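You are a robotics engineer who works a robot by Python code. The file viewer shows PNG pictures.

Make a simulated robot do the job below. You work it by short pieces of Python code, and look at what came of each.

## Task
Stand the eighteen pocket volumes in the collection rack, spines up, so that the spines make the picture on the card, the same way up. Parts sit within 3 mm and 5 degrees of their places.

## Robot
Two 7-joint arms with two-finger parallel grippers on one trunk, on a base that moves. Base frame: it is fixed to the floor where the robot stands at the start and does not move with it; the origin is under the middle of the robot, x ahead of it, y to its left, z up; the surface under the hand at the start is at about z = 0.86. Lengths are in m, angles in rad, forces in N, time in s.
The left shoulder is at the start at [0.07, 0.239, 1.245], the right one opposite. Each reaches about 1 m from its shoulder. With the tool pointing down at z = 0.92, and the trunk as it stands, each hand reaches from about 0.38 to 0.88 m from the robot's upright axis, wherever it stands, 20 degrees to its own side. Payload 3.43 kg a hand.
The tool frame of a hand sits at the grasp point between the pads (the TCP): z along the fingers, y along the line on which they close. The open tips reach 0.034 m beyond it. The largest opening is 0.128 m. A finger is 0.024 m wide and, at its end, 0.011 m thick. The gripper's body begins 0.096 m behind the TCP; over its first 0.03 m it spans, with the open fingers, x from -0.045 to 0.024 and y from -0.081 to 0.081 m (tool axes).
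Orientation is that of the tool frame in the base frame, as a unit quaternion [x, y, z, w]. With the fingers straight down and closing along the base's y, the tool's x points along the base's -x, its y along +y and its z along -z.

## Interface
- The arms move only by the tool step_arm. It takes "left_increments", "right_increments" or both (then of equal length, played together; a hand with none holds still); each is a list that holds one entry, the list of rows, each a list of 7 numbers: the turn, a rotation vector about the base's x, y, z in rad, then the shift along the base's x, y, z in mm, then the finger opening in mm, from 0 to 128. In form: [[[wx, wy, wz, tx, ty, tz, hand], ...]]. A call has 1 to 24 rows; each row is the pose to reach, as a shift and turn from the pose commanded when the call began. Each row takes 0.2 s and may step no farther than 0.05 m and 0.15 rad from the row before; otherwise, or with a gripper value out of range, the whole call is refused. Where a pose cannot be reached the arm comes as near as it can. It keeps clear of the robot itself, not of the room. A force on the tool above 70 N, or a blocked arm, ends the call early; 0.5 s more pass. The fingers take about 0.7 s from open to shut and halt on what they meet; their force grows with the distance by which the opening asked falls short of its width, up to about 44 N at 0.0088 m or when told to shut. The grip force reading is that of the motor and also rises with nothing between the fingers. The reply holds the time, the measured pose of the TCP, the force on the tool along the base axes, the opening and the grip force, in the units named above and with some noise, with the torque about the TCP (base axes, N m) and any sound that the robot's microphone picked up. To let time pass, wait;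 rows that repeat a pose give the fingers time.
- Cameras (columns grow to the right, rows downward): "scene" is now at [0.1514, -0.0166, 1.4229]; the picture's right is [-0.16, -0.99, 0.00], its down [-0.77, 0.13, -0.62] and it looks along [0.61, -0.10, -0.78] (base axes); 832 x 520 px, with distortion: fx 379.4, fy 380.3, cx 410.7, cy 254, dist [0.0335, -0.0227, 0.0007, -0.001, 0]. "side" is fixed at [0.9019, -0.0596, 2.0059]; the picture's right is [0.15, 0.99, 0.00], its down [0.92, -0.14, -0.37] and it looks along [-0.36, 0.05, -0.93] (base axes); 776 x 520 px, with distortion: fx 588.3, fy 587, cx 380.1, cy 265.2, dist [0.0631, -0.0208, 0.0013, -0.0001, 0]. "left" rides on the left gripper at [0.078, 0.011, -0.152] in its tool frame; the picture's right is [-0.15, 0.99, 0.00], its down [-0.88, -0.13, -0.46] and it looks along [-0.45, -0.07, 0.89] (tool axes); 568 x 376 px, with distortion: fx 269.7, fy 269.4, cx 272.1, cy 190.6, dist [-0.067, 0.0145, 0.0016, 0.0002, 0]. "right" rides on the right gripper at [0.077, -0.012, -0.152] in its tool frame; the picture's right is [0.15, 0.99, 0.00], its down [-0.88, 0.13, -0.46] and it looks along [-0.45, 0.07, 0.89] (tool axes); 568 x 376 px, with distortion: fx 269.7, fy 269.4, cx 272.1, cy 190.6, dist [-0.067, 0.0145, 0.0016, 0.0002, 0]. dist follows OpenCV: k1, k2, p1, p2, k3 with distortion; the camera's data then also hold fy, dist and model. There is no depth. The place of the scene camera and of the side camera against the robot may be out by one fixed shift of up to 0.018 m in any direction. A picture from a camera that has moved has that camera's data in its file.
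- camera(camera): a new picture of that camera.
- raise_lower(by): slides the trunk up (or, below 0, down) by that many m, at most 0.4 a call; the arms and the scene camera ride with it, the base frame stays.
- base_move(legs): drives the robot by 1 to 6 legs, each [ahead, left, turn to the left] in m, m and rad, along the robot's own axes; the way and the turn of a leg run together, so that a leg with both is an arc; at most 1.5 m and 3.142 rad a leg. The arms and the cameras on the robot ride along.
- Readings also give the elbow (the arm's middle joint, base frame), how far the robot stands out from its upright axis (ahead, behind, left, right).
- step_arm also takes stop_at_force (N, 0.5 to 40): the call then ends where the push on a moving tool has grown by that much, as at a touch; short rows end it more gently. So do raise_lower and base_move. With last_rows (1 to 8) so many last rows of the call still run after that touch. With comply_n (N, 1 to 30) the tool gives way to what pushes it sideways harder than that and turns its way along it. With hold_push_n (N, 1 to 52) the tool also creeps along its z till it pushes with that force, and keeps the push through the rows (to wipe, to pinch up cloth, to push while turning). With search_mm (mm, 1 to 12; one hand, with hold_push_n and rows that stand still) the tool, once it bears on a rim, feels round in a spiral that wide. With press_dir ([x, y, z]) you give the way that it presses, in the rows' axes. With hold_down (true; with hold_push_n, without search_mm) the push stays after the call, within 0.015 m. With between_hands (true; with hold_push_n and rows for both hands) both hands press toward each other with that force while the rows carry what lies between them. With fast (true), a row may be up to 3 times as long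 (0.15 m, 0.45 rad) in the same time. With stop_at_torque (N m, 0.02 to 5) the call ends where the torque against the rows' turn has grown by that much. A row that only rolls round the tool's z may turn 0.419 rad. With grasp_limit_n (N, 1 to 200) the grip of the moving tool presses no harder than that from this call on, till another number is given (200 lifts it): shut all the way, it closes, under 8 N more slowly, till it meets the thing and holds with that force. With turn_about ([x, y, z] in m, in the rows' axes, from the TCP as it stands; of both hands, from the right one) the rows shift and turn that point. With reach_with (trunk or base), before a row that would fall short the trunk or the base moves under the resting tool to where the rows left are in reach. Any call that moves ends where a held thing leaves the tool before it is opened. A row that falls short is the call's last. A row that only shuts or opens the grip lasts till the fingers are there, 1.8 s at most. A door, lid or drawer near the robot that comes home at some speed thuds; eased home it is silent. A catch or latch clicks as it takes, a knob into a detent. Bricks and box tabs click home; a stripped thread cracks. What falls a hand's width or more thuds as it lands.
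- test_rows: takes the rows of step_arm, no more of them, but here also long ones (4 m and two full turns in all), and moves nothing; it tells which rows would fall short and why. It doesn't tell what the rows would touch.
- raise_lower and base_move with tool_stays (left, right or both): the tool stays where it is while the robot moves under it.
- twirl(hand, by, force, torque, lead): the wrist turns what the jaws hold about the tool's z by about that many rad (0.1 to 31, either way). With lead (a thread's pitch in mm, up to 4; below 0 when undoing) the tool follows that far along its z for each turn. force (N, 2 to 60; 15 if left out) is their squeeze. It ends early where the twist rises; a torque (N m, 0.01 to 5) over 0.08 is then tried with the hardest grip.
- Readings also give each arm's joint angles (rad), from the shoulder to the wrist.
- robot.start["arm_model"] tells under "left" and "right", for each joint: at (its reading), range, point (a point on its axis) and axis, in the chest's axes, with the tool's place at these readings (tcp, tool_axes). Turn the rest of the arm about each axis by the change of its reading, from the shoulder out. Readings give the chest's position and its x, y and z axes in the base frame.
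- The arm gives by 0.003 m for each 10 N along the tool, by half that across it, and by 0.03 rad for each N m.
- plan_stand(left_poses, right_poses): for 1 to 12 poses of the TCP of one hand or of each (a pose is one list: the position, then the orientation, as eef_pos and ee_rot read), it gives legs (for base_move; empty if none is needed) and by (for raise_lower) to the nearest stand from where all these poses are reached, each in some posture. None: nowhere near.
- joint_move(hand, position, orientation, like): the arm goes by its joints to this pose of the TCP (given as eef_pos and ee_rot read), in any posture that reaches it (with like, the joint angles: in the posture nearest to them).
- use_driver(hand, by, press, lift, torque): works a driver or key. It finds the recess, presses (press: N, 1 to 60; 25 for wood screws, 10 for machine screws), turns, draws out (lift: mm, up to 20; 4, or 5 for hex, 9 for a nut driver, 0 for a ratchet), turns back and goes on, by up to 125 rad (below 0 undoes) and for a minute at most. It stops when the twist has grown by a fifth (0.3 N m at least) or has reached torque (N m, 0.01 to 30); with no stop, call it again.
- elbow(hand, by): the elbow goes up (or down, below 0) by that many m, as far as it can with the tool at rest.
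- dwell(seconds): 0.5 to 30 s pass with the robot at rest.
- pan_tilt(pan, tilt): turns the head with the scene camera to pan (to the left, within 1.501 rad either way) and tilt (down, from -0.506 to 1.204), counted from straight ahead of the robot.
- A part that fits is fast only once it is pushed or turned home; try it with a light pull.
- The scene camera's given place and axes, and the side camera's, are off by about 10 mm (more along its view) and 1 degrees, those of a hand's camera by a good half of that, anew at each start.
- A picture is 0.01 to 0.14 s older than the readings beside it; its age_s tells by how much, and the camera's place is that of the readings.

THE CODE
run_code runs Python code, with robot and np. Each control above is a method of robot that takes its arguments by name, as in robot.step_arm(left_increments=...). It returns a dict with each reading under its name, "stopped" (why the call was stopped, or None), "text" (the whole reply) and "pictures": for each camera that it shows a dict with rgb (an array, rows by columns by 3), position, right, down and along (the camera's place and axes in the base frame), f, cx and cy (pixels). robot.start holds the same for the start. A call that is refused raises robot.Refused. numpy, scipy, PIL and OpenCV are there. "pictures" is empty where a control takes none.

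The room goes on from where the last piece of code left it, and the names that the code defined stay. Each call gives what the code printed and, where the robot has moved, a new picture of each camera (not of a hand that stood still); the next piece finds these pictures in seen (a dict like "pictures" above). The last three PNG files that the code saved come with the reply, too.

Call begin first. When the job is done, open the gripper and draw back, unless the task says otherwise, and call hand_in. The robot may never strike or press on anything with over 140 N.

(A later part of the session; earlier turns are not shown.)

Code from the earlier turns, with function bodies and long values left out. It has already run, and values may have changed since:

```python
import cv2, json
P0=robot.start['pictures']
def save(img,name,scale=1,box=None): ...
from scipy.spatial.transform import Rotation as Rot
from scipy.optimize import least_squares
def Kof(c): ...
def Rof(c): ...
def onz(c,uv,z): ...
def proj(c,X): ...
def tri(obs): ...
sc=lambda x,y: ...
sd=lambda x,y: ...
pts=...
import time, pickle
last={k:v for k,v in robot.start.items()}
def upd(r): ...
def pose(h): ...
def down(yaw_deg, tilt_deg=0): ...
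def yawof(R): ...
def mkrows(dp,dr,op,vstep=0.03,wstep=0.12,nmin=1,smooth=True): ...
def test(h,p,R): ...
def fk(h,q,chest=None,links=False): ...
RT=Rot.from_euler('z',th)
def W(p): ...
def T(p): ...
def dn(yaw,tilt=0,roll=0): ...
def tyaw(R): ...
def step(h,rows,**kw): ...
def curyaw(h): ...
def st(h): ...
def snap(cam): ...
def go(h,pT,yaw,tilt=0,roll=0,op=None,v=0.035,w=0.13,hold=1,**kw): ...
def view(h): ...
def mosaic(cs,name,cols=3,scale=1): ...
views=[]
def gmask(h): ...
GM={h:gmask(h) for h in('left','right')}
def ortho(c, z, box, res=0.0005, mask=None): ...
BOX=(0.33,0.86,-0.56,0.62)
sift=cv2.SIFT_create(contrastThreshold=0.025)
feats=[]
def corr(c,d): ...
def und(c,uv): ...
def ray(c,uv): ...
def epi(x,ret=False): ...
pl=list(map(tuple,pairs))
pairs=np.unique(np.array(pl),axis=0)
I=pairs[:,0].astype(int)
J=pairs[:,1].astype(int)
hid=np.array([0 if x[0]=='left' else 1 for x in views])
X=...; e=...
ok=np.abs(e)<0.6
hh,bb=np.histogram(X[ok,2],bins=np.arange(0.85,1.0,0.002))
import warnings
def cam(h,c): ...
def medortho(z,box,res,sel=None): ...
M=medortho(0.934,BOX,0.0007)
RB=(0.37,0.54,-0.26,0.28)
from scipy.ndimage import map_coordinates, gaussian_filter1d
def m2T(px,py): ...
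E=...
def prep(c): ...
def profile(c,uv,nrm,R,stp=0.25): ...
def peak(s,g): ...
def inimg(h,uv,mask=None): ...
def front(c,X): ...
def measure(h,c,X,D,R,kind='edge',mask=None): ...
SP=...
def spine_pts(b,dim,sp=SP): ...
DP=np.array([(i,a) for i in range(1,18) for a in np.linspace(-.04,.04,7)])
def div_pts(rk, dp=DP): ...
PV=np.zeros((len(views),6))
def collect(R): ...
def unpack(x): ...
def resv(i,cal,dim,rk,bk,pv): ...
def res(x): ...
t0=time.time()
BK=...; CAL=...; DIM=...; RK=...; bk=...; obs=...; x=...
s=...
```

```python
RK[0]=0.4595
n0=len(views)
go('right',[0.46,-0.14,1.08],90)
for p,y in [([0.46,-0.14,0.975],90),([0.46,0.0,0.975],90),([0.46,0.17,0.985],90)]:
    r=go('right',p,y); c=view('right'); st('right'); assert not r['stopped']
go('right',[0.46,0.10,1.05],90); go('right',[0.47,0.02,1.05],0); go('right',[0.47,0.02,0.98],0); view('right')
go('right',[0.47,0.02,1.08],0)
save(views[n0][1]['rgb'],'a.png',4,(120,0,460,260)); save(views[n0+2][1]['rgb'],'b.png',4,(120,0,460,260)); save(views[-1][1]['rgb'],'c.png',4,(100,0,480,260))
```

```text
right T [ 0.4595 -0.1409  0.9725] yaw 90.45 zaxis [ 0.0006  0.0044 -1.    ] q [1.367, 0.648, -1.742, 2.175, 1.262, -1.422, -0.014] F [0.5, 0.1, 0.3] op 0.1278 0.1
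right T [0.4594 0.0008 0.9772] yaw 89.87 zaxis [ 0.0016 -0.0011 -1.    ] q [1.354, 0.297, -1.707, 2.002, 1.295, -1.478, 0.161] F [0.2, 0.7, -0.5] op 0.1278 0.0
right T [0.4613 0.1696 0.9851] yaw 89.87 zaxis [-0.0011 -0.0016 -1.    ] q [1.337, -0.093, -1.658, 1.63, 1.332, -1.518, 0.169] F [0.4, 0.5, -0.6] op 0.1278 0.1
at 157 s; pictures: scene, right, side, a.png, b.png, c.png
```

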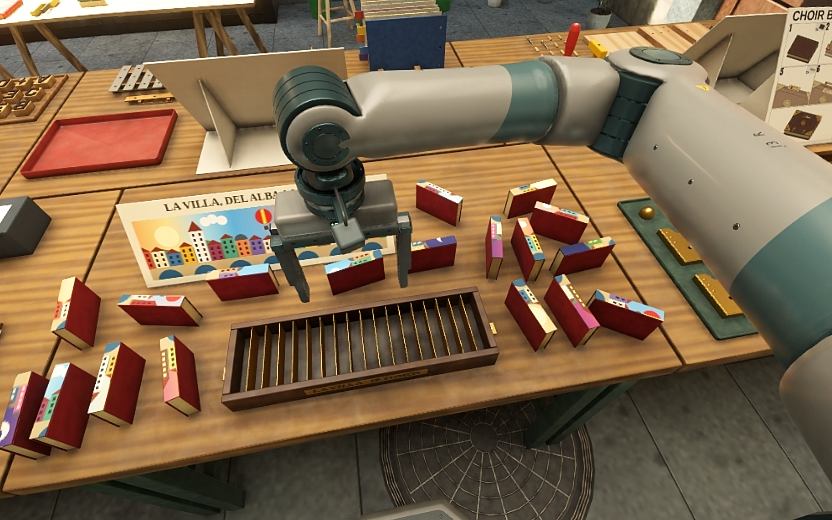

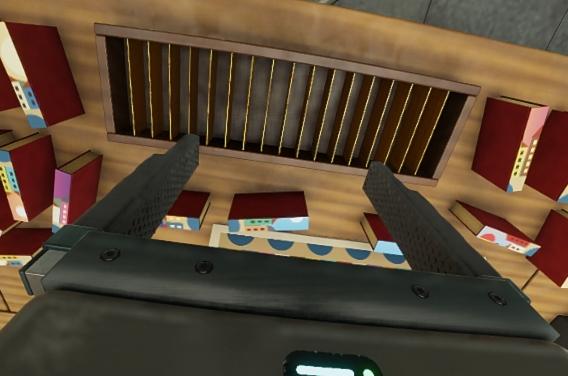

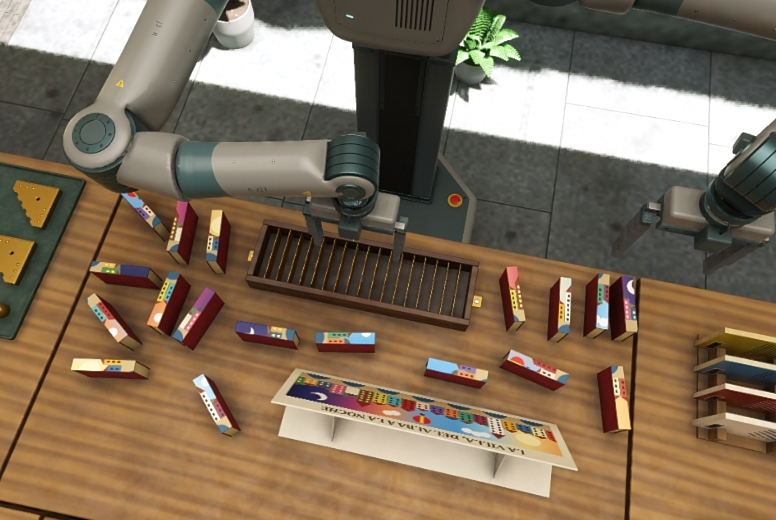

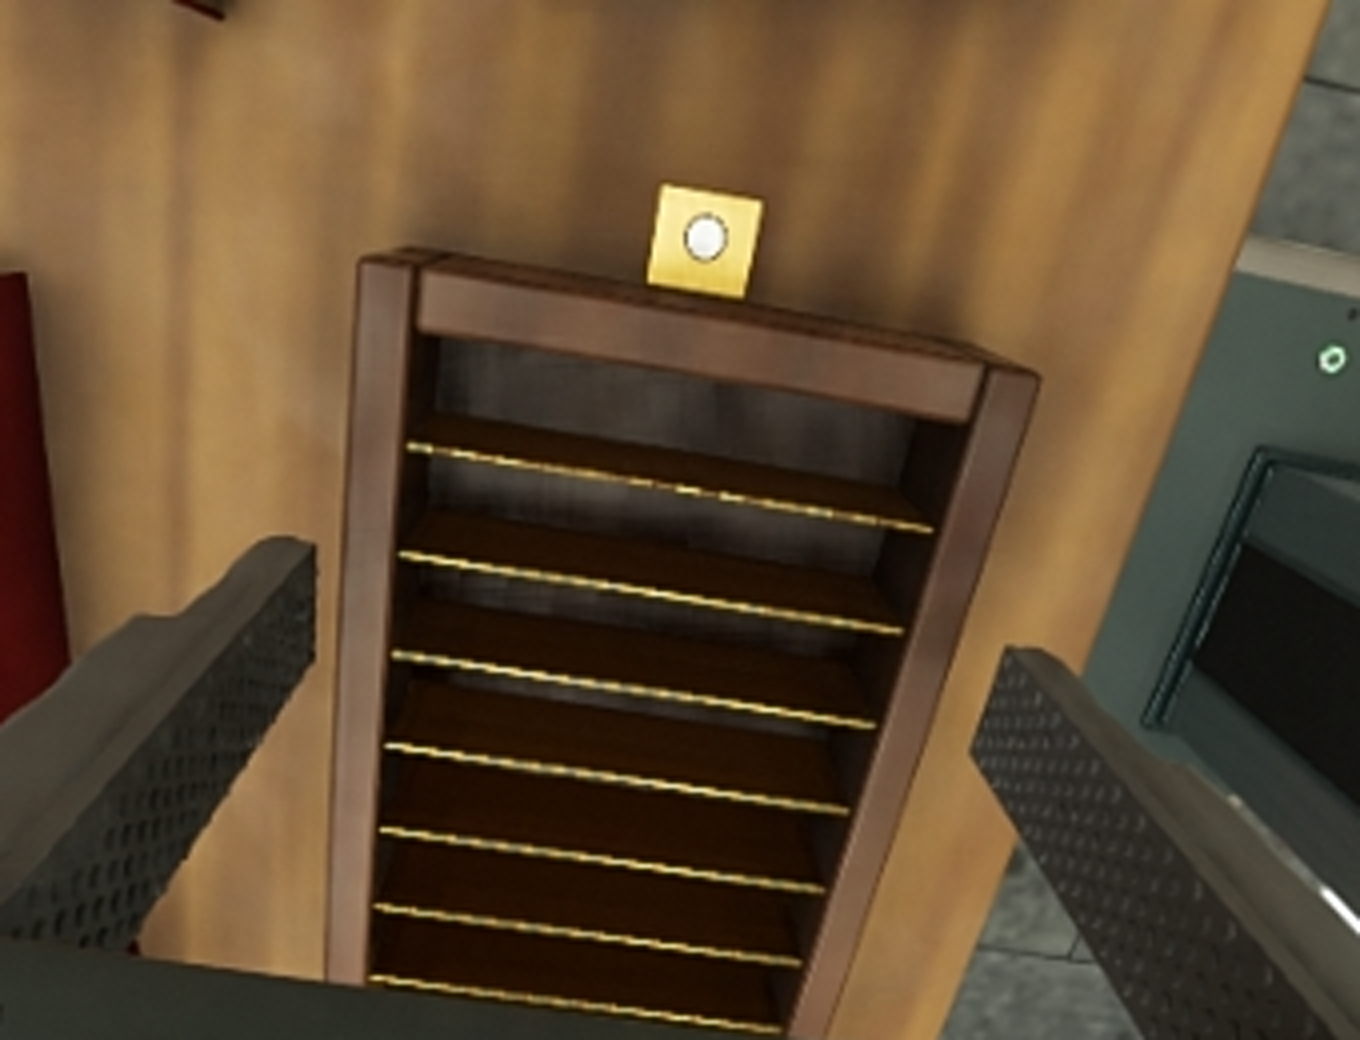

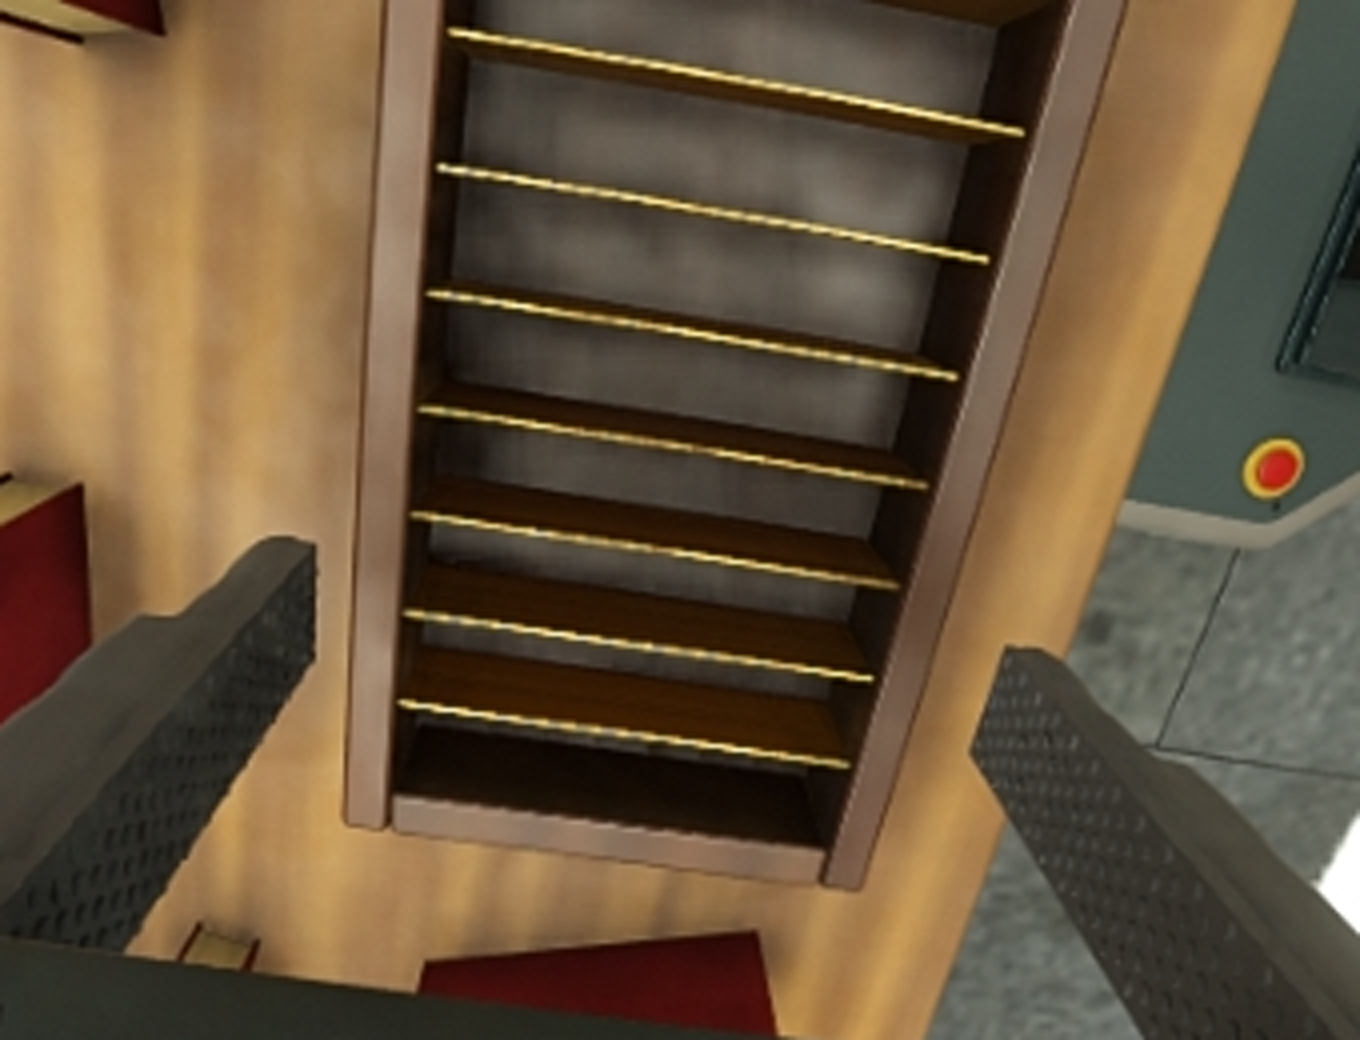

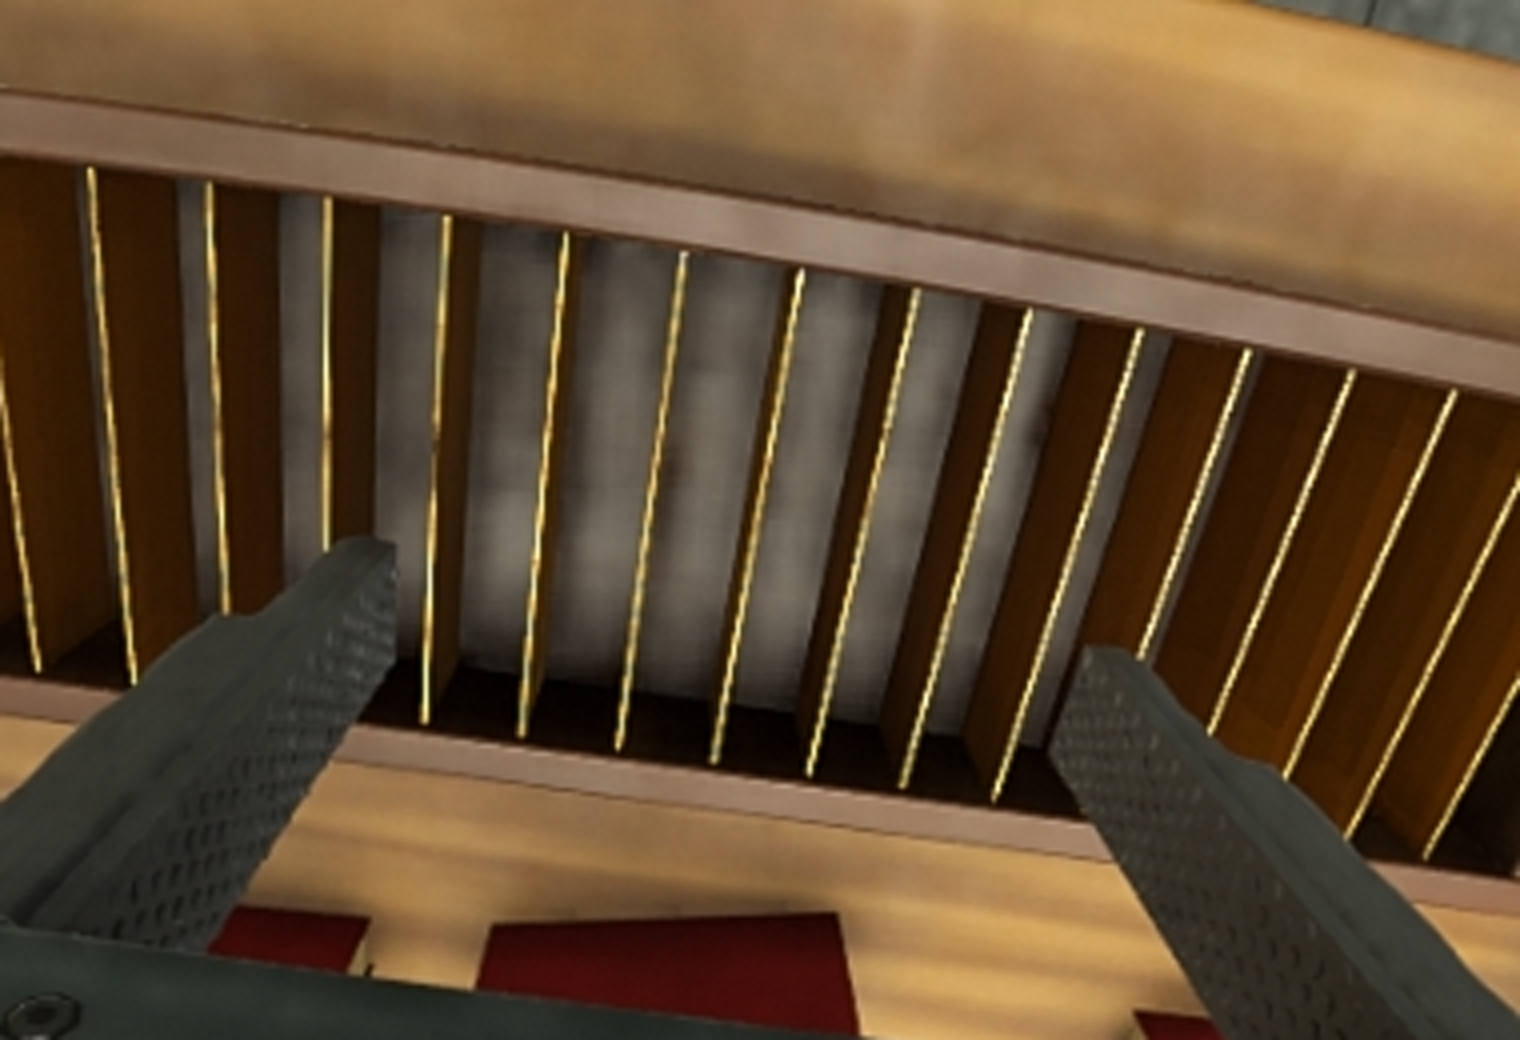

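```python
WP=np.array([(sg,t) for sg in(-1,1) for t in np.linspace(-0.2,0.2,41)])
def wall_pts(rk,wl,wp=WP):
    a=wp[:,0]*wl[0]/2; t=wp[:,1]; ca,sa=np.cos(rk[2]),np.sin(rk[2])
    return W(np.c_[rk[0]+a*ca-t*sa,rk[1]+a*sa+t*ca,np.full(len(wp),wl[1])]),np.tile(RT.apply([-sa,ca,0]),(len(wp),1))
WL=np.array([0.1130,0.909])
PV=np.zeros((len(views),6))
def collect2(R):
    obs=collect(R)
    for i,(h,c0,_) in enumerate(views):
        c=corr(cam(h,c0),PV[i]); X,D=wall_pts(RK,WL); uv,n,ok=measure(h,c,X,D,R)
        d=X-c['position']; ok&=(-d[:,2]/np.linalg.norm(d,axis=1)>0.72)
        obs[i].update(wp=WP[ok],wuv=uv[ok],wn=n[ok])
    return obs
def resv2(i,cal,dim,rk,bk,wl,pv):
    r=resv(i,cal,dim,rk,bk,pv); o=obs[i]
    if len(o['wp']):
        h,c0,_=views[i]; c=corr(corr(c0,cal[h]),pv)
        X,_=wall_pts(rk,wl,o['wp']); r=np.r_[r,((proj(c,X)-o['wuv'])*o['wn']).sum(1)]
    return r
from scipy.sparse import lil_matrix
NV=len(views); SIG=np.array([.002]*3+[.0007]*3)/2.5
def res2(x):
    a=unpack(x); pv=x[76:].reshape(NV,6)
    return np.concatenate([np.r_[resv2(i,*a,x[74:76],pv[i]),pv[i]/SIG*0.5] for i in range(NV)])
t0=time.time()
for R in (3.0,2.0):
    obs=collect2(R)
    x=np.r_[CAL['left'],CAL['right'],DIM,RK,np.array([BK[k] for k in range(1,19)]).ravel(),WL,PV.ravel()]
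    ns=[len(o['k'])+len(o['dp'])+len(o['wp'])+6 for o in obs]; cs=np.r_[0,np.cumsum(ns)]
    for it in range(4):
        r0=res2(x); Jm=np.zeros((len(r0),len(x)))
        for j in range(76):
            x2=x.copy(); x2[j]+=1e-6; Jm[:,j]=(res2(x2)-r0)/1e-6
        for j in range(6):
            x2=x.copy(); x2[76+j::6]+=1e-6; dd=(res2(x2)-r0)/1e-6
            for i in range(NV): Jm[cs[i]:cs[i+1],76+6*i+j]=dd[cs[i]:cs[i+1]]
        w=1/(1+(r0/0.7)**2)
        for i in range(NV): w[cs[i+1]-6:cs[i+1]]=1
        x=x-np.linalg.solve(Jm.T@(Jm*w[:,None])+1e-3*np.eye(len(x)),Jm.T@(w*r0))
    CAL,DIM,RK,bk=unpack(x.copy()); BK={k:bk[k-1] for k in range(1,19)}; WL=x[74:76].copy(); PV=x[76:].reshape(NV,6).copy()
    print(np.median(np.abs(res2(x))),CAL,DIM*1000,RK*1000,WL*1000,time.time()-t0)
print(PV.std(0)*1000); print(PV[-4:]*1000)
# nominal mounts
MT={}
for h in('left','right'):
    ts=[];Rs=[]
    for hh,c,(p,R) in views:
        if hh==h: ts.append(R.inv().apply(c['position']-p)); Rs.append((R.inv()*Rot.from_matrix(Rof(c))).as_quat())
    MT[h]=(np.mean(ts,0),Rot.from_quat(Rs).mean()); print(h,MT[h][0],np.std(ts,0))
def toolof(h,c0):
    R=Rot.from_matrix(Rof(c0))*MT[h][1].inv(); return np.array(c0['position'])-R.apply(MT[h][0]),R
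def draw(img,c,segs,scale,box,col=(0,255,0)):
    for A,B in segs:
        X=np.linspace(A,B,12); 
        if not front(c,X).all(): continue
        uv=(proj(c,X)-np.array(box[:2])+0.5)*scale-0.5
        cv2.polylines(img,[np.round(uv*16).astype(np.int32)],False,col,1,cv2.LINE_AA,4)
    return img
def zoom(c,scale,box): return np.ascontiguousarray(cv2.resize(c['rgb'][box[1]:box[3],box[0]:box[2]],None,fx=scale,fy=scale,interpolation=cv2.INTER_CUBIC))
ims=[]
for i in (38,2):
    h,c0,_=views[i]; c=cam(h,c0); p,R=toolof(h,c0); box=(130,100,430,230)
    segs=[]
    for sg in(-1,1):
        q=lambda x,z:p+R.apply([x,sg*0.0639,z])
        segs+=[(q(-.012,.034),q(.012,.034)),(q(-.012,.034),q(-.012,-.03)),(q(.012,.034),q(.012,-.03))]
    im=zoom(c,5,box); im=(255*(im/255.)**0.6).astype(np.uint8)
    ims.append(draw(im,c,segs,5,box))
save(np.vstack(ims),'a.png')
```

```text
0.1727681723464275 {'left': array([ 0.0049,  0.0077, -0.0005, -0.0043,  0.0003,  0.0088]), 'right': array([-0.0127, -0.0071, -0.0068, -0.0076,  0.0038, -0.0031])} [109.564   20.826  934.1312] [459.9485  24.9282  -0.0642  23.4073 905.3452] [113.6389 908.9242] 13.406622648239136
0.17013364533213438 {'left': array([ 0.0048,  0.0077, -0.0004, -0.0043,  0.0002,  0.0088]), 'right': array([-0.0127, -0.0072, -0.0067, -0.0076,  0.0038, -0.0032])} [109.5454  20.831  934.1578] [459.9572  24.9406  -0.0804  23.4089 905.3366] [113.6567 908.9338] 26.01946473121643
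[0.72   0.8827 0.6401 0.4015 0.3093 0.4516]
[[ 0.6976  1.0576  0.1269  0.2959 -0.419   0.8461]
 [-0.7299 -0.6187 -0.1999 -0.1973  0.1831  0.5417]
 [ 0.9683 -0.592  -0.301  -0.4485 -0.527  -0.1913]
 [ 0.235  -0.6916 -0.3053 -0.1335  0.0746 -0.3049]]
left [ 0.0776  0.0118 -0.1524] [0.0011 0.001  0.0008]
right [ 0.077  -0.011  -0.1521] [0.0015 0.001  0.0009]
at 157 s; pictures: a.png
```

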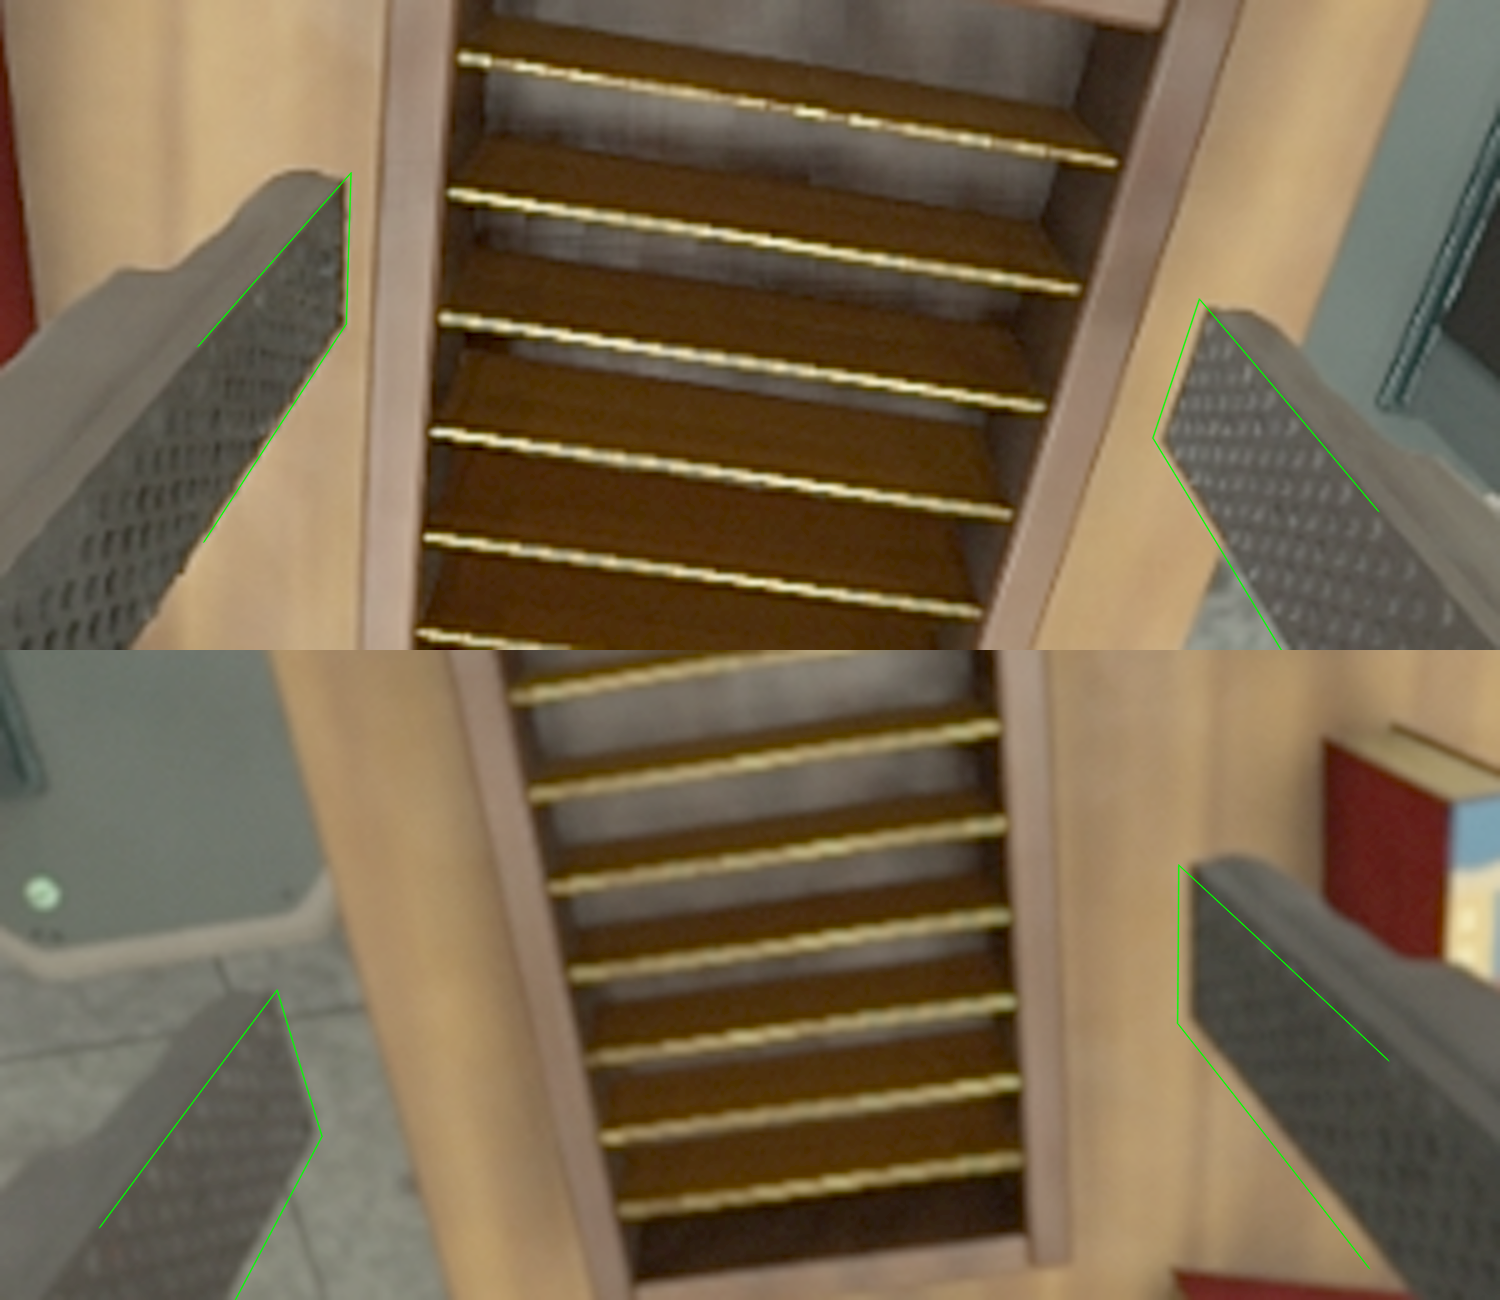

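```python
for i,(h,c0,(p,R)) in enumerate(views):
    p2,R2=toolof(h,c0)
    f=lambda d:np.r_[resv2(i,CAL,DIM,RK,bk,WL,d),d/np.array([.004]*3+[.004]*3)*0.3]
    s=least_squares(f,np.zeros(6),loss='soft_l1',f_scale=0.5,x_scale=0.001)
    # true tool pose from vision
    cv=corr(c0,s.x); p3,R3=toolof(h,cv)
    print(i,h,'yaw%5.0f'%tyaw(R),'cam-read',np.round(RT.inv().apply(p2-p)*1000,1),np.round(RT.inv().apply((R2*R.inv()).as_rotvec())*1000,1),' vis-cam',np.round(RT.inv().apply(p3-p2)*1000,1),np.round(RT.inv().apply((R3*R2.inv()).as_rotvec())*1000,1),' vis-read',np.round(RT.inv().apply(p3-p)*1000,1))
```

```text
0 left yaw    0 cam-read [ 0.4  1.5 -0.7] [ 0.6  0.3 -1.4]  vis-cam [0.6 0.2 1.1] [-0.8  1.3 -0.5]  vis-read [1.  1.7 0.3]
1 left yaw  -30 cam-read [0.6 0.5 0.6] [ 2.7  0.1 -2.2]  vis-cam [-0.2  1.  -0.4] [-2.8 -0.9 -0.3]  vis-read [0.3 1.4 0.2]
2 left yaw  -90 cam-read [ 1.1  1.3 -0.4] [-0.1 -0.3 -4.9]  vis-cam [-0.1  0.8  0.4] [-2.   0.1  1.4]  vis-read [0.9 2.1 0. ]
3 left yaw  -90 cam-read [-0.6  1.6  1.4] [-2.1  1.9  0.4]  vis-cam [ 0.4  0.5 -1.3] [-2.2 -0.5 -0.4]  vis-read [-0.2  2.1  0.1]
4 left yaw -150 cam-read [ 0.2  0.9 -0.1] [-0.2  0.5  1.1]  vis-cam [-0.7  1.7 -0.5] [-4.7  1.9 -0.9]  vis-read [-0.6  2.6 -0.6]
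5 left yaw  -90 cam-read [-0.4  0.3 -1.9] [-0.3  0.4 -1.4]  vis-cam [-0.3  0.6  1.9] [-0.7 -1.   1.1]  vis-read [-0.6  0.8  0. ]
6 left yaw  -90 cam-read [-0.  -0.4 -0.7] [2.1 3.4 2. ]  vis-cam [ 0.7 -0.1  0.4] [ 1.1 -0.4 -0.6]  vis-read [ 0.7 -0.5 -0.3]
7 left yaw -170 cam-read [-0.8  2.4  0.3] [ 0.4  3.4 -1.3]  vis-cam [ 0.2 -1.  -0.8] [-2.  -1.3  0.9]  vis-read [-0.6  1.4 -0.5]
8 left yaw  -40 cam-read [ 1.1  0.3 -0.3] [1.2 0.3 1. ]  vis-cam [-0.5 -1.   0.3] [ 2.4 -0.8 -0.8]  vis-read [ 0.6 -0.7 -0. ]
9 left yaw   20 cam-read [ 0.5  1.  -0.4] [ 1.3 -0.9  2.2]  vis-cam [-0.1  0.1 -0.1] [-1.3  4.   0.3]  vis-read [ 0.4  1.1 -0.6]
10 left yaw   85 cam-read [ 0.4  1.  -0.2] [-1.3  0.8  0.5]  vis-cam [ 0.   1.2 -0.3] [ 0.5 -0.4 -0.9]  vis-read [ 0.4  2.2 -0.5]
11 left yaw   60 cam-read [1.5 0.3 1.1] [0.3 1.1 1.8]  vis-cam [-0.4  1.4 -0.3] [-0.8 -0.  -0.4]  vis-read [1.2 1.7 0.8]
12 right yaw   -0 cam-read [-2.7  0.9  0.1] [ 0.5  0.1 -3.1]  vis-cam [ 0.6 -0.3  0.9] [-1.8 -1.8  1. ]  vis-read [-2.1  0.6  1.1]
13 right yaw  -20 cam-read [-0.   1.5 -0.3] [2.2 0.6 0.2]  vis-cam [-0.5  0.  -0.3] [-2.7  0.4 -0.6]  vis-read [-0.5  1.5 -0.6]
14 right yaw  -80 cam-read [-1.6  1.3  0.7] [-0.2  1.4  0.1]  vis-cam [1.3 0.  1.3] [ 0.7  2.4 -1.1]  vis-read [-0.3  1.3  2. ]
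15 right yaw  -80 cam-read [-1.7  3.8 -0.7] [-2.1  2.5  0.2]  vis-cam [-0.  -1.2 -0.1] [ 1.3 -2.2 -0. ]  vis-read [-1.7  2.6 -0.8]
16 right yaw   20 cam-read [-1.   2.2  0.9] [1.3 1.4 0. ]  vis-cam [ 0.1 -1.  -0.1] [-1.9 -0.2 -0.5]  vis-read [-0.9  1.2  0.8]
17 right yaw   90 cam-read [ 2.8  0.8 -0.3] [-1.8  0.7 -0.2]  vis-cam [-2.1  0.1 -0.5] [ 0.8 -0.2  0.5]  vis-read [ 0.7  1.  -0.8]
18 right yaw   90 cam-read [0.7 1.  1. ] [ 1.5 -0.4 -0.6]  vis-cam [-0.6 -0.1 -0.2] [-2.   1.  -0.3]  vis-read [0.1 0.9 0.8]
19 right yaw  170 cam-read [0.6 0.3 0.1] [1.5 1.1 0.1]  vis-cam [0.3 0.1 0.1] [-3.   1.2  0.1]  vis-read [1.  0.4 0.2]
20 right yaw   90 cam-read [0.3 2.4 0.3] [ 1.4 -0.9  0.5]  vis-cam [-0.6 -0.6 -0.7] [ 0.4 -1.   1.8]  vis-read [-0.3  1.7 -0.4]
21 right yaw   90 cam-read [ 0.1 -0.7 -0. ] [-1.9  0.4  1.1]  vis-cam [0.9 0.5 0.6] [0.4 2.4 0.5]  vis-read [ 1.  -0.2  0.6]
22 right yaw   90 cam-read [-0.   1.9 -0.4] [-1.7 -2.   0.6]  vis-cam [ 0.2 -0.7  0.6] [ 3.8 -2.6  0.6]  vis-read [0.2 1.1 0.2]
23 right yaw   90 cam-read [-0.7  1.5 -0.5] [-1.1 -1.   0.9]  vis-cam [-0.3 -2.   0.2] [ 5.9 -3.4 -0.4]  vis-read [-0.9 -0.5 -0.3]
24 right yaw   30 cam-read [-1.3  0.3 -0.4] [2.4 0.4 0.8]  vis-cam [-0.3 -0.5 -0.4] [ 0.3 -3.3  0.3]  vis-read [-1.5 -0.2 -0.7]
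25 right yaw    0 cam-read [-0.9 -0.2  0.4] [0.7 0.2 0.7]  vis-cam [ 0.6  0.1 -0.3] [ 0.4  0.3 -0.8]  vis-read [-0.3 -0.   0.1]
26 right yaw   -0 cam-read [-0.9 -0.4 -1.2] [-0.3 -0.3  0. ]  vis-cam [0.8 1.1 0.8] [-0.7  3.1 -1. ]  vis-read [-0.2  0.7 -0.4]
27 right yaw    0 cam-read [ 0.8  1.1 -1.8] [ 1.1 -1.2 -1.2]  vis-cam [-0.7  0.2  0.8] [-0.3 -0.5 -0.5]  vis-read [ 0.1  1.3 -1.1]
28 right yaw   90 cam-read [ 0.5  1.5 -0.5] [0.8 1.2 0.7]  vis-cam [-0.2 -0.6  0.3] [-0.  -1.7  0.7]  vis-read [ 0.3  0.8 -0.3]
29 right yaw   60 cam-read [-0.5 -0.  -0.5] [ 0.1 -1.5 -2.8]  vis-cam [0.8 0.1 0.2] [-1.2  2.6 -0.2]  vis-read [ 0.3  0.  -0.3]
30 right yaw   60 cam-read [-0.7 -0.2 -0.2] [ 3.2 -1.8  0.3]  vis-cam [1.3 0.2 0.4] [-1.9  2.7  1.7]  vis-read [ 0.6 -0.   0.1]
31 right yaw   90 cam-read [-0.   0.1  1.2] [-2.4  0.2  1. ]  vis-cam [ 0.3  0.6 -0.6] [ 0.2  1.4 -0.2]  vis-read [0.2 0.7 0.6]
32 left yaw    0 cam-read [1.3 0.9 0. ] [ 3.1  1.6 -0.7]  vis-cam [ 0.3 -0.4 -0.2] [-2.5  1.4 -1.1]  vis-read [ 1.7  0.5 -0.2]
33 left yaw   -0 cam-read [1.8 0.9 0.6] [-0.5 -0.7  0.5]  vis-cam [-1.2 -0.4 -0.2] [1.6 0.7 0.3]  vis-read [0.6 0.5 0.4]
34 left yaw  -90 cam-read [-1.5  0.8  0.4] [ 0.1 -0.3  0.2]  vis-cam [ 0.3  0.1 -0.8] [ 0.8 -0.8 -0.5]  vis-read [-1.3  0.9 -0.4]
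35 left yaw  -60 cam-read [0.3 1.  0.1] [ 0.5 -1.  -0. ]  vis-cam [-0.9  0.   0.2] [-0.9  0.9  1.1]  vis-read [-0.6  1.   0.3]
36 left yaw  -61 cam-read [-1.2  0.7  0.9] [-1.5  1.4  0.7]  vis-cam [ 1.  -0.8 -0.2] [1.4 0.6 1.6]  vis-read [-0.2 -0.1  0.7]
37 left yaw  -90 cam-read [ 0.2  1.3 -1.2] [ 0.3  1.8 -1. ]  vis-cam [-0.5  0.2  1.2] [2.9 1.4 0.4]  vis-read [-0.3  1.5  0. ]
38 right yaw   90 cam-read [1.4 1.1 2.6] [-1.3 -2.1 -1.6]  vis-cam [-0.5 -0.1 -1.3] [-0.6  0.1  0.7]  vis-read [0.9 1.  1.3]
39 right yaw   90 cam-read [0.6 1.  0.4] [0.7 1.5 0.8]  vis-cam [-0.1  0.4 -0.6] [ 3.  -3.9 -0.3]  vis-read [ 0.5  1.5 -0.1]
40 right yaw   90 cam-read [-1.1  2.3 -0.4] [0.9 0.8 0.6]  vis-cam [ 1.  -0.9 -0. ] [1.7 2.7 0.6]  vis-read [-0.1  1.4 -0.4]
41 right yaw   -0 cam-read [-0.8  0.3 -0.6] [ 1.   0.9 -0.4]  vis-cam [ 0.1 -0.2  0.3] [-1.6  2.4 -0.2]  vis-read [-0.7  0.1 -0.3]
at 157 s; pictures: none, as the robot has not moved
```

```python
def locate(h,c0,mask=None,books=(),Rs=(3.5,2.0),rack=True,prior=(0.003,0.0012),verbose=False):
    "true camera pose from rack (and standing books) edges"
    prep(c0); cb=cam(h,c0); d=np.zeros(6)
    for R in Rs:
        c=corr(cb,d); Xs=[];U=[];N=[]
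        sets=[]
        if rack: sets+=[(*div_pts(RK),'ridge'),(*wall_pts(RK,WL),'edge')]
        sets+=[(*spine_pts(BK[k],DIM),'edge') for k in books]
        for X,D,kind in sets:
            uv,n,ok=measure(h,c,X,D,R,kind,mask)
            q=X-c['position']; ok&=(-q[:,2]/np.linalg.norm(q,axis=1)>0.7)
            Xs.append(X[ok]);U.append(uv[ok]);N.append(n[ok])
        Xs,U,N=map(np.vstack,(Xs,U,N))
        f=lambda d:np.r_[((proj(corr(cb,d),Xs)-U)*N).sum(1),0.5*d/np.repeat(prior,3)]
        s=least_squares(f,d,loss='cauchy',f_scale=0.6,x_scale=0.001); d=s.x
    if verbose: print('locate',len(Xs),round(np.median(np.abs(s.fun[:-6])),2),np.round(d*1000,1))
    return corr(cb,d),d
def truetool(h,c):
    # c: true camera -> tool pose
    R=Rof(c)@Rot.from_rotvec(CAL[h][:3]).inv().as_matrix()
    c0=dict(c); c0['position']=np.array(c['position'])-R@CAL[h][3:]; c0['right'],c0['down'],c0['along']=R.T
    return toolof(h,c0)
go('right',[0.46,0.0,1.08],90); go('right',[0.46,0.0,0.99],90)
def look(h):
    c0=snap(h); c,d=locate(h,c0); p,R=truetool(h,c); return T(p+R.apply([0,0,0.08]))*1000,R,T(toolof(h,c0)[0])*1000,T(pose(h)[0])*1000
a=look('right'); print(a[0],a[2],a[3])
for d in ([0,0,0],[0,0,0],[0,.5,0],[0,.5,0],[0,.5,0],[0,.5,0],[0,-.5,0],[0,-.5,0],[0,-.5,0],[0,-1,0],[0,-1,0],[0,2,0],[1,0,0],[1,0,0],[-1,0,0],[-1,0,0],[0,0,-5],[0,0,-5],[0,0,10]):
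    step('right',[[0,0,0,*RT.apply(d),128]]*2)
    b=look('right'); print(d,last['time'],'vis',np.round(b[0]-a[0],2),'cam',np.round(b[2]-a[2],1),'read',np.round(b[3]-a[3],1),'rot',np.round(RT.inv().apply((b[1]*a[1].inv()).as_rotvec())*1000,1)); a=b
```

```text
[459.3682   1.0737 909.0307] [459.031    0.4545 989.2451] [458.8508   0.3438 990.1   ]
[0, 0, 0] 161.5 vis [-0.18 -0.16 -0.07] cam [-0.1 -0.1 -0.1] read [-0.2 -0.2  0. ] rot [ 0.9 -0.2 -0.5]
[0, 0, 0] 162.0 vis [ 0.01 -0.06  0.16] cam [ 0.  -0.   0.2] read [ 0.  -0.1  0.2] rot [-0.  -0.1  0. ]
[0, 0.5, 0] 162.6 vis [0.09 1.18 0.17] cam [0.2 2.2 0.5] read [ 0.8  2.1 -1.3] rot [-1.3  0.5  0.3]
[0, 0.5, 0] 163.1 vis [0.04 0.05 0.05] cam [0.  0.  0.1] read [0.1 0.  0.1] rot [ 0.2 -0.1 -0.1]
[0, 0.5, 0] 163.6 vis [ 0.04 -0.02  0.1 ] cam [ 0. -0. -0.] read [ 0.   0.  -0.1] rot [-0.8  0.1  0.4]
[0, 0.5, 0] 164.1 vis [-0.01  1.06  0.08] cam [0.2 1.5 1.2] read [-0.3  0.5  0.3] rot [ 0.6 -0.  -0. ]
[0, -0.5, 0] 164.6 vis [0.08 0.07 0.03] cam [0.1 0.1 0. ] read [-0.   0.1  0.1] rot [ 0.4 -0.1 -0.2]
[0, -0.5, 0] 165.1 vis [-0.28 -0.74  0.05] cam [ 0.  -0.6 -0.6] read [-0.3 -0.7  0.1] rot [ 0.3 -1.1 -0.1]
[0, -0.5, 0] 165.7 vis [ 0.51 -0.88  0.14] cam [ 0.4 -1.5  0. ] read [ 1.2 -0.9  0.8] rot [-0.5  2.1 -0.1]
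[0, -1, 0] 166.2 vis [ 0.1  -0.83 -0.43] cam [ 0.2 -0.5 -0.3] read [-0.6 -0.9 -0.3] rot [-0.2  0.1 -0.2]
[0, -1, 0] 166.7 vis [-0.4  -1.05 -0.19] cam [-0.8 -2.1 -0.6] read [-0.  -0.8 -0.1] rot [0.2 0.2 0. ]
[0, 2, 0] 167.2 vis [0.14 2.01 0.25] cam [-0.1  2.9 -0.9] read [-0.8  1.2 -0.3] rot [-0.7 -1.8  0.6]
[1, 0, 0] 167.8 vis [0.78 0.04 0.05] cam [ 0.7 -1.7  1.6] read [ 1.9  0.2 -0.1] rot [ 1.4 -0.2 -0.5]
[1, 0, 0] 168.2 vis [0.86 0.07 0.21] cam [1.1 0.9 0.7] read [0.6 0.7 1. ] rot [-0.9  0.3  0. ]
[-1, 0, 0] 168.7 vis [ 0.16 -0.03  0.07] cam [ 0.2 -0.1  0.1] read [0.2 0.1 0. ] rot [-0.3 -0.2  0. ]
[-1, 0, 0] 169.2 vis [-0.95 -0.57  0.16] cam [-1.3 -0.1 -1.6] read [-1.3 -1.2 -0.9] rot [0.9 0.9 0.3]
[0, 0, -5] 169.9 vis [-0.57 -0.03 -5.07] cam [ 0.1 -0.  -3.9] read [-1.8  0.3 -4.3] rot [ 0.4 -1.1 -0.6]
[0, 0, -5] 170.5 vis [ 0.    0.23 -4.94] cam [ 0.3  0.6 -5.4] read [ 0.2  0.5 -3.2] rot [-0.5  2.1  0.2]
[0, 0, 10] 171.5 vis [0.5  0.13 9.97] cam [-0.5  0.9 10. ] read [ 1.6 -0.4  8.3] rot [ 0.2 -3.2 -0.2]
at 171 s; pictures: scene, right, side
```

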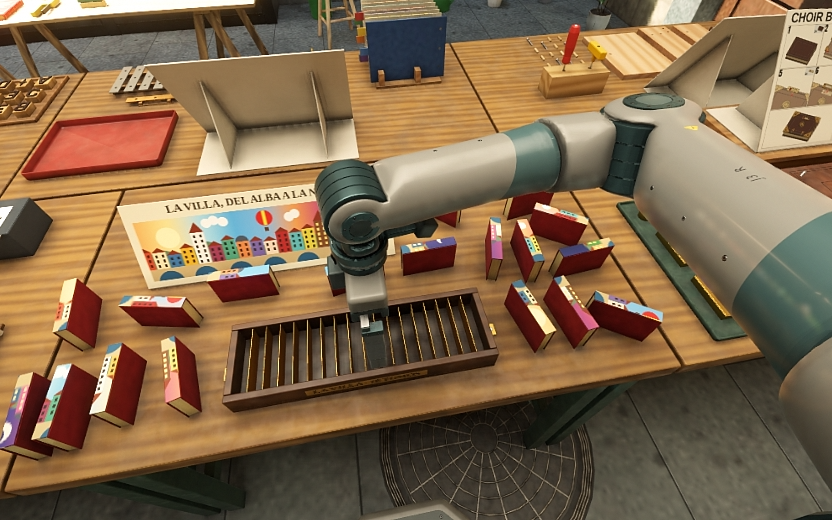

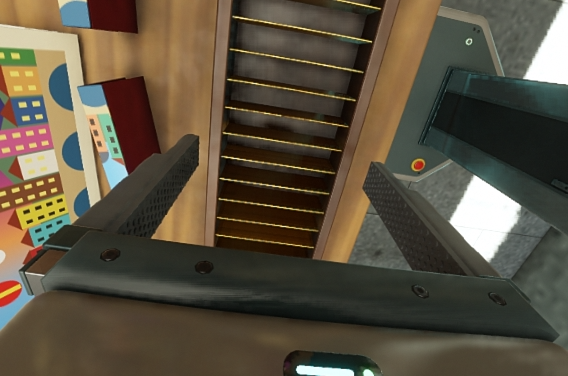

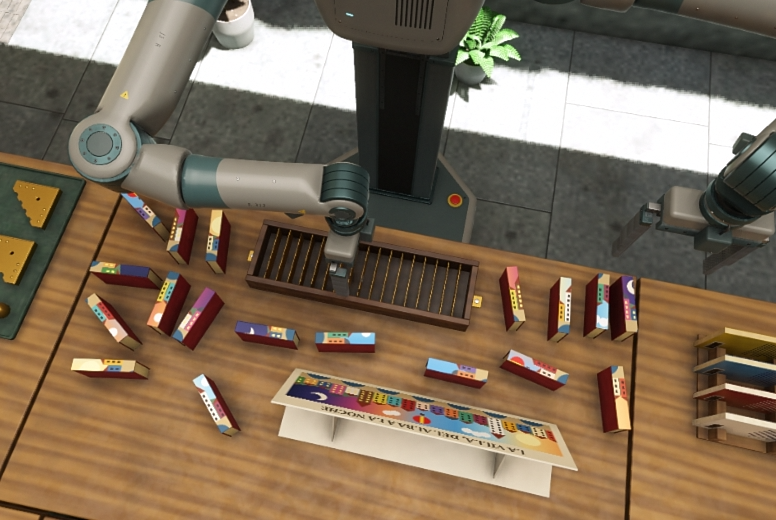

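```python
go('right',[0.46,0.0,1.08],90)
# table height from the books' lower edges
sc_=[]
zs=np.arange(0.850,0.866,0.001)
vals=[]
for i,(h,c0,_) in enumerate(views):
    if h!='right': continue
    c=corr(cam(h,c0),PV[i]); o=T(c['position'])
    for k,b in BK.items():
        nrm=np.array([-np.sin(b[2]),np.cos(b[2])]); s_=(o[:2]-b[:2])@nrm
        if abs(s_)<0.06 or np.linalg.norm(o[:2]-b[:2])>0.2: continue
        sp=np.array([(a,0.5*np.sign(s_),0) for a in np.linspace(-.35,.35,8)])
        X,D=spine_pts(b,[DIM[0],DIM[1],0.858],sp); uv,n,ok=measure(h,c,X,D,3)
        if ok.sum()<6: continue
        e0=((proj(c,X)-uv)*n).sum(1); e1=((proj(c,X+[0,0,0.001])-uv)*n).sum(1)
        vals.append((np.median((0.858-0.001*e0/(e1-e0))[ok]),abs(s_)))
vals=np.array(vals); print(len(vals),np.percentile(vals[:,0],[10,25,50,75,90]),np.median(vals[vals[:,1]>0.11,0]),np.median(vals[vals[:,1]<0.11,0]))
for k in('card top-left','card top-right','card bot-right'):
    print(k,T(tri([(P0['scene'],pts[k][0]),(P0['side'],pts[k][1])])[0])+[0.011,0.01,-0.025])
def rect(c,ang,a0,a1,b0,b1):
    e=np.array([np.cos(ang),np.sin(ang)]);n=np.array([-e[1],e[0]])
    return np.array([c+e*a+n*b for a,b in((a0,b0),(a1,b0),(a1,b1),(a0,b1))])
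def polydist(A,B):
    def pd(P,Q):
        m=1e9
        for p in P:
            for i in range(4):
                a,b=Q[i],Q[(i+1)%4]; t=np.clip((p-a)@(b-a)/((b-a)@(b-a)),0,1); m=min(m,np.linalg.norm(p-a-t*(b-a)))
        return m
    inter=cv2.intersectConvexConvex((A*1000).astype(np.float32),(B*1000).astype(np.float32))[0]>0
    return -1 if inter else min(pd(A,B),pd(B,A))
for k,b in BK.items():
    best=(9,None)
    for sg in(-1,1):
        F=rect(b[:2],b[2],sg*0.064,sg*0.080,-0.013,0.013)
        for j,o in BK.items():
            if j!=k: best=min(best,(polydist(F,rect(o[:2],o[2],-.055,.055,-.0105,.0105)),j))
    print(k,round(best[0]*1000,1),best[1],end=' | ')
```

```text
41 [0.8592 0.8599 0.8603 0.8606 0.8609] 0.8604333024879294 0.8600703660065481
card top-left [0.7512 0.4371 1.0064]
card top-right [ 0.7534 -0.0564  1.0127]
card bot-right [ 0.6678 -0.0586  0.869 ]
1 42.0 16 | 2 28.5 15 | 3 53.3 15 | 4 42.0 10 | 5 48.7 15 | 6 20.5 16 | 7 13.1 17 | 8 25.9 10 | 9 2.8 14 | 10 30.7 8 | 11 12.1 3 | 12 16.0 14 | 13 29.1 10 | 14 16.1 12 | 15 30.1 2 | 16 21.4 6 | 17 13.2 7 | 18 10.3 12 |
at 173 s; pictures: scene, right, side
```

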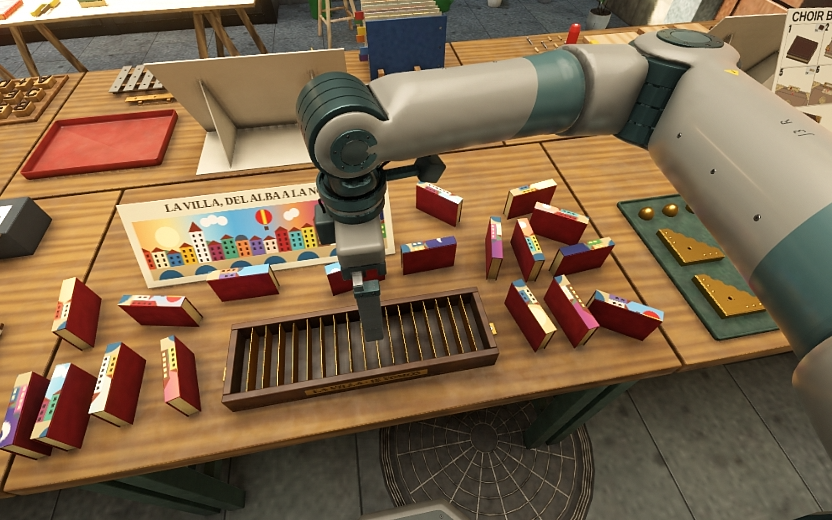

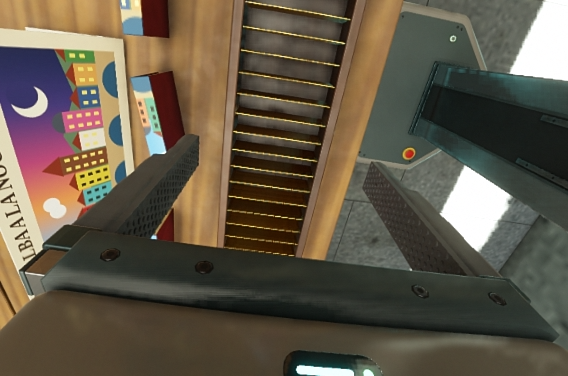

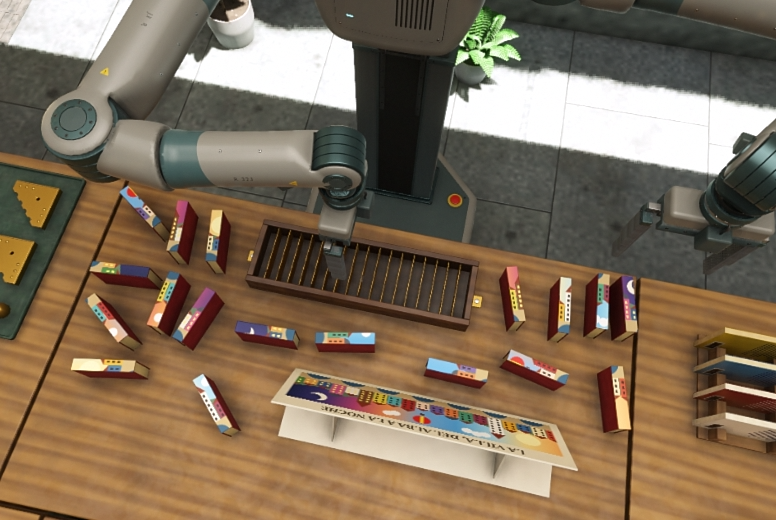

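```python
HB=0.074
def spine_img(c,b,z,res=0.00025):
    a=np.arange(0.055,-0.055,-res); t=np.arange(0.0112,-0.0112,-res); A,Tt=np.meshgrid(a,t,indexing='ij')
    ca,sa=np.cos(b[2]),np.sin(b[2])
    X=W(np.c_[(b[0]+A*ca-Tt*sa).ravel(),(b[1]+A*sa+Tt*ca).ravel(),np.full(A.size,z)])
    uv=proj(c,X); return cv2.remap(c['rgb'],uv[:,0].reshape(A.shape).astype(np.float32),uv[:,1].reshape(A.shape).astype(np.float32),cv2.INTER_CUBIC)
strips=[]
for k in range(1,19):
    best=None
    for i,(h,c0,_) in enumerate(views):
        c=corr(cam(h,c0),PV[i]); X,_=spine_pts(BK[k],DIM)
        if not(front(c,X).all() and inimg(h,proj(c,X)).all()): continue
        a=cv2.contourArea(cv2.convexHull(proj(c,X).astype(np.float32)))*(1.5 if h=='right' else 1)
        if best is None or a>best[0]: best=(a,c)
    strips.append(spine_img(best[1],BK[k],DIM[2]))
top=np.hstack(strips)
src=np.float32([(195+x/5-.4,85+y/5-.4) for x,y in((109,155),(1293,281),(1253,607),(141,463))])
Hm=cv2.getPerspectiveTransform(src,np.float32([(0,0),(top.shape[1],0),(top.shape[1],top.shape[0]),(0,top.shape[0])]))
card=cv2.warpPerspective(P0['scene']['rgb'],Hm,(top.shape[1],top.shape[0]),flags=cv2.INTER_CUBIC)
save(np.vstack([card,np.zeros((10,top.shape[1],3),np.uint8),top]),'a.png')
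```

```text
at 173 s; pictures: a.png
```

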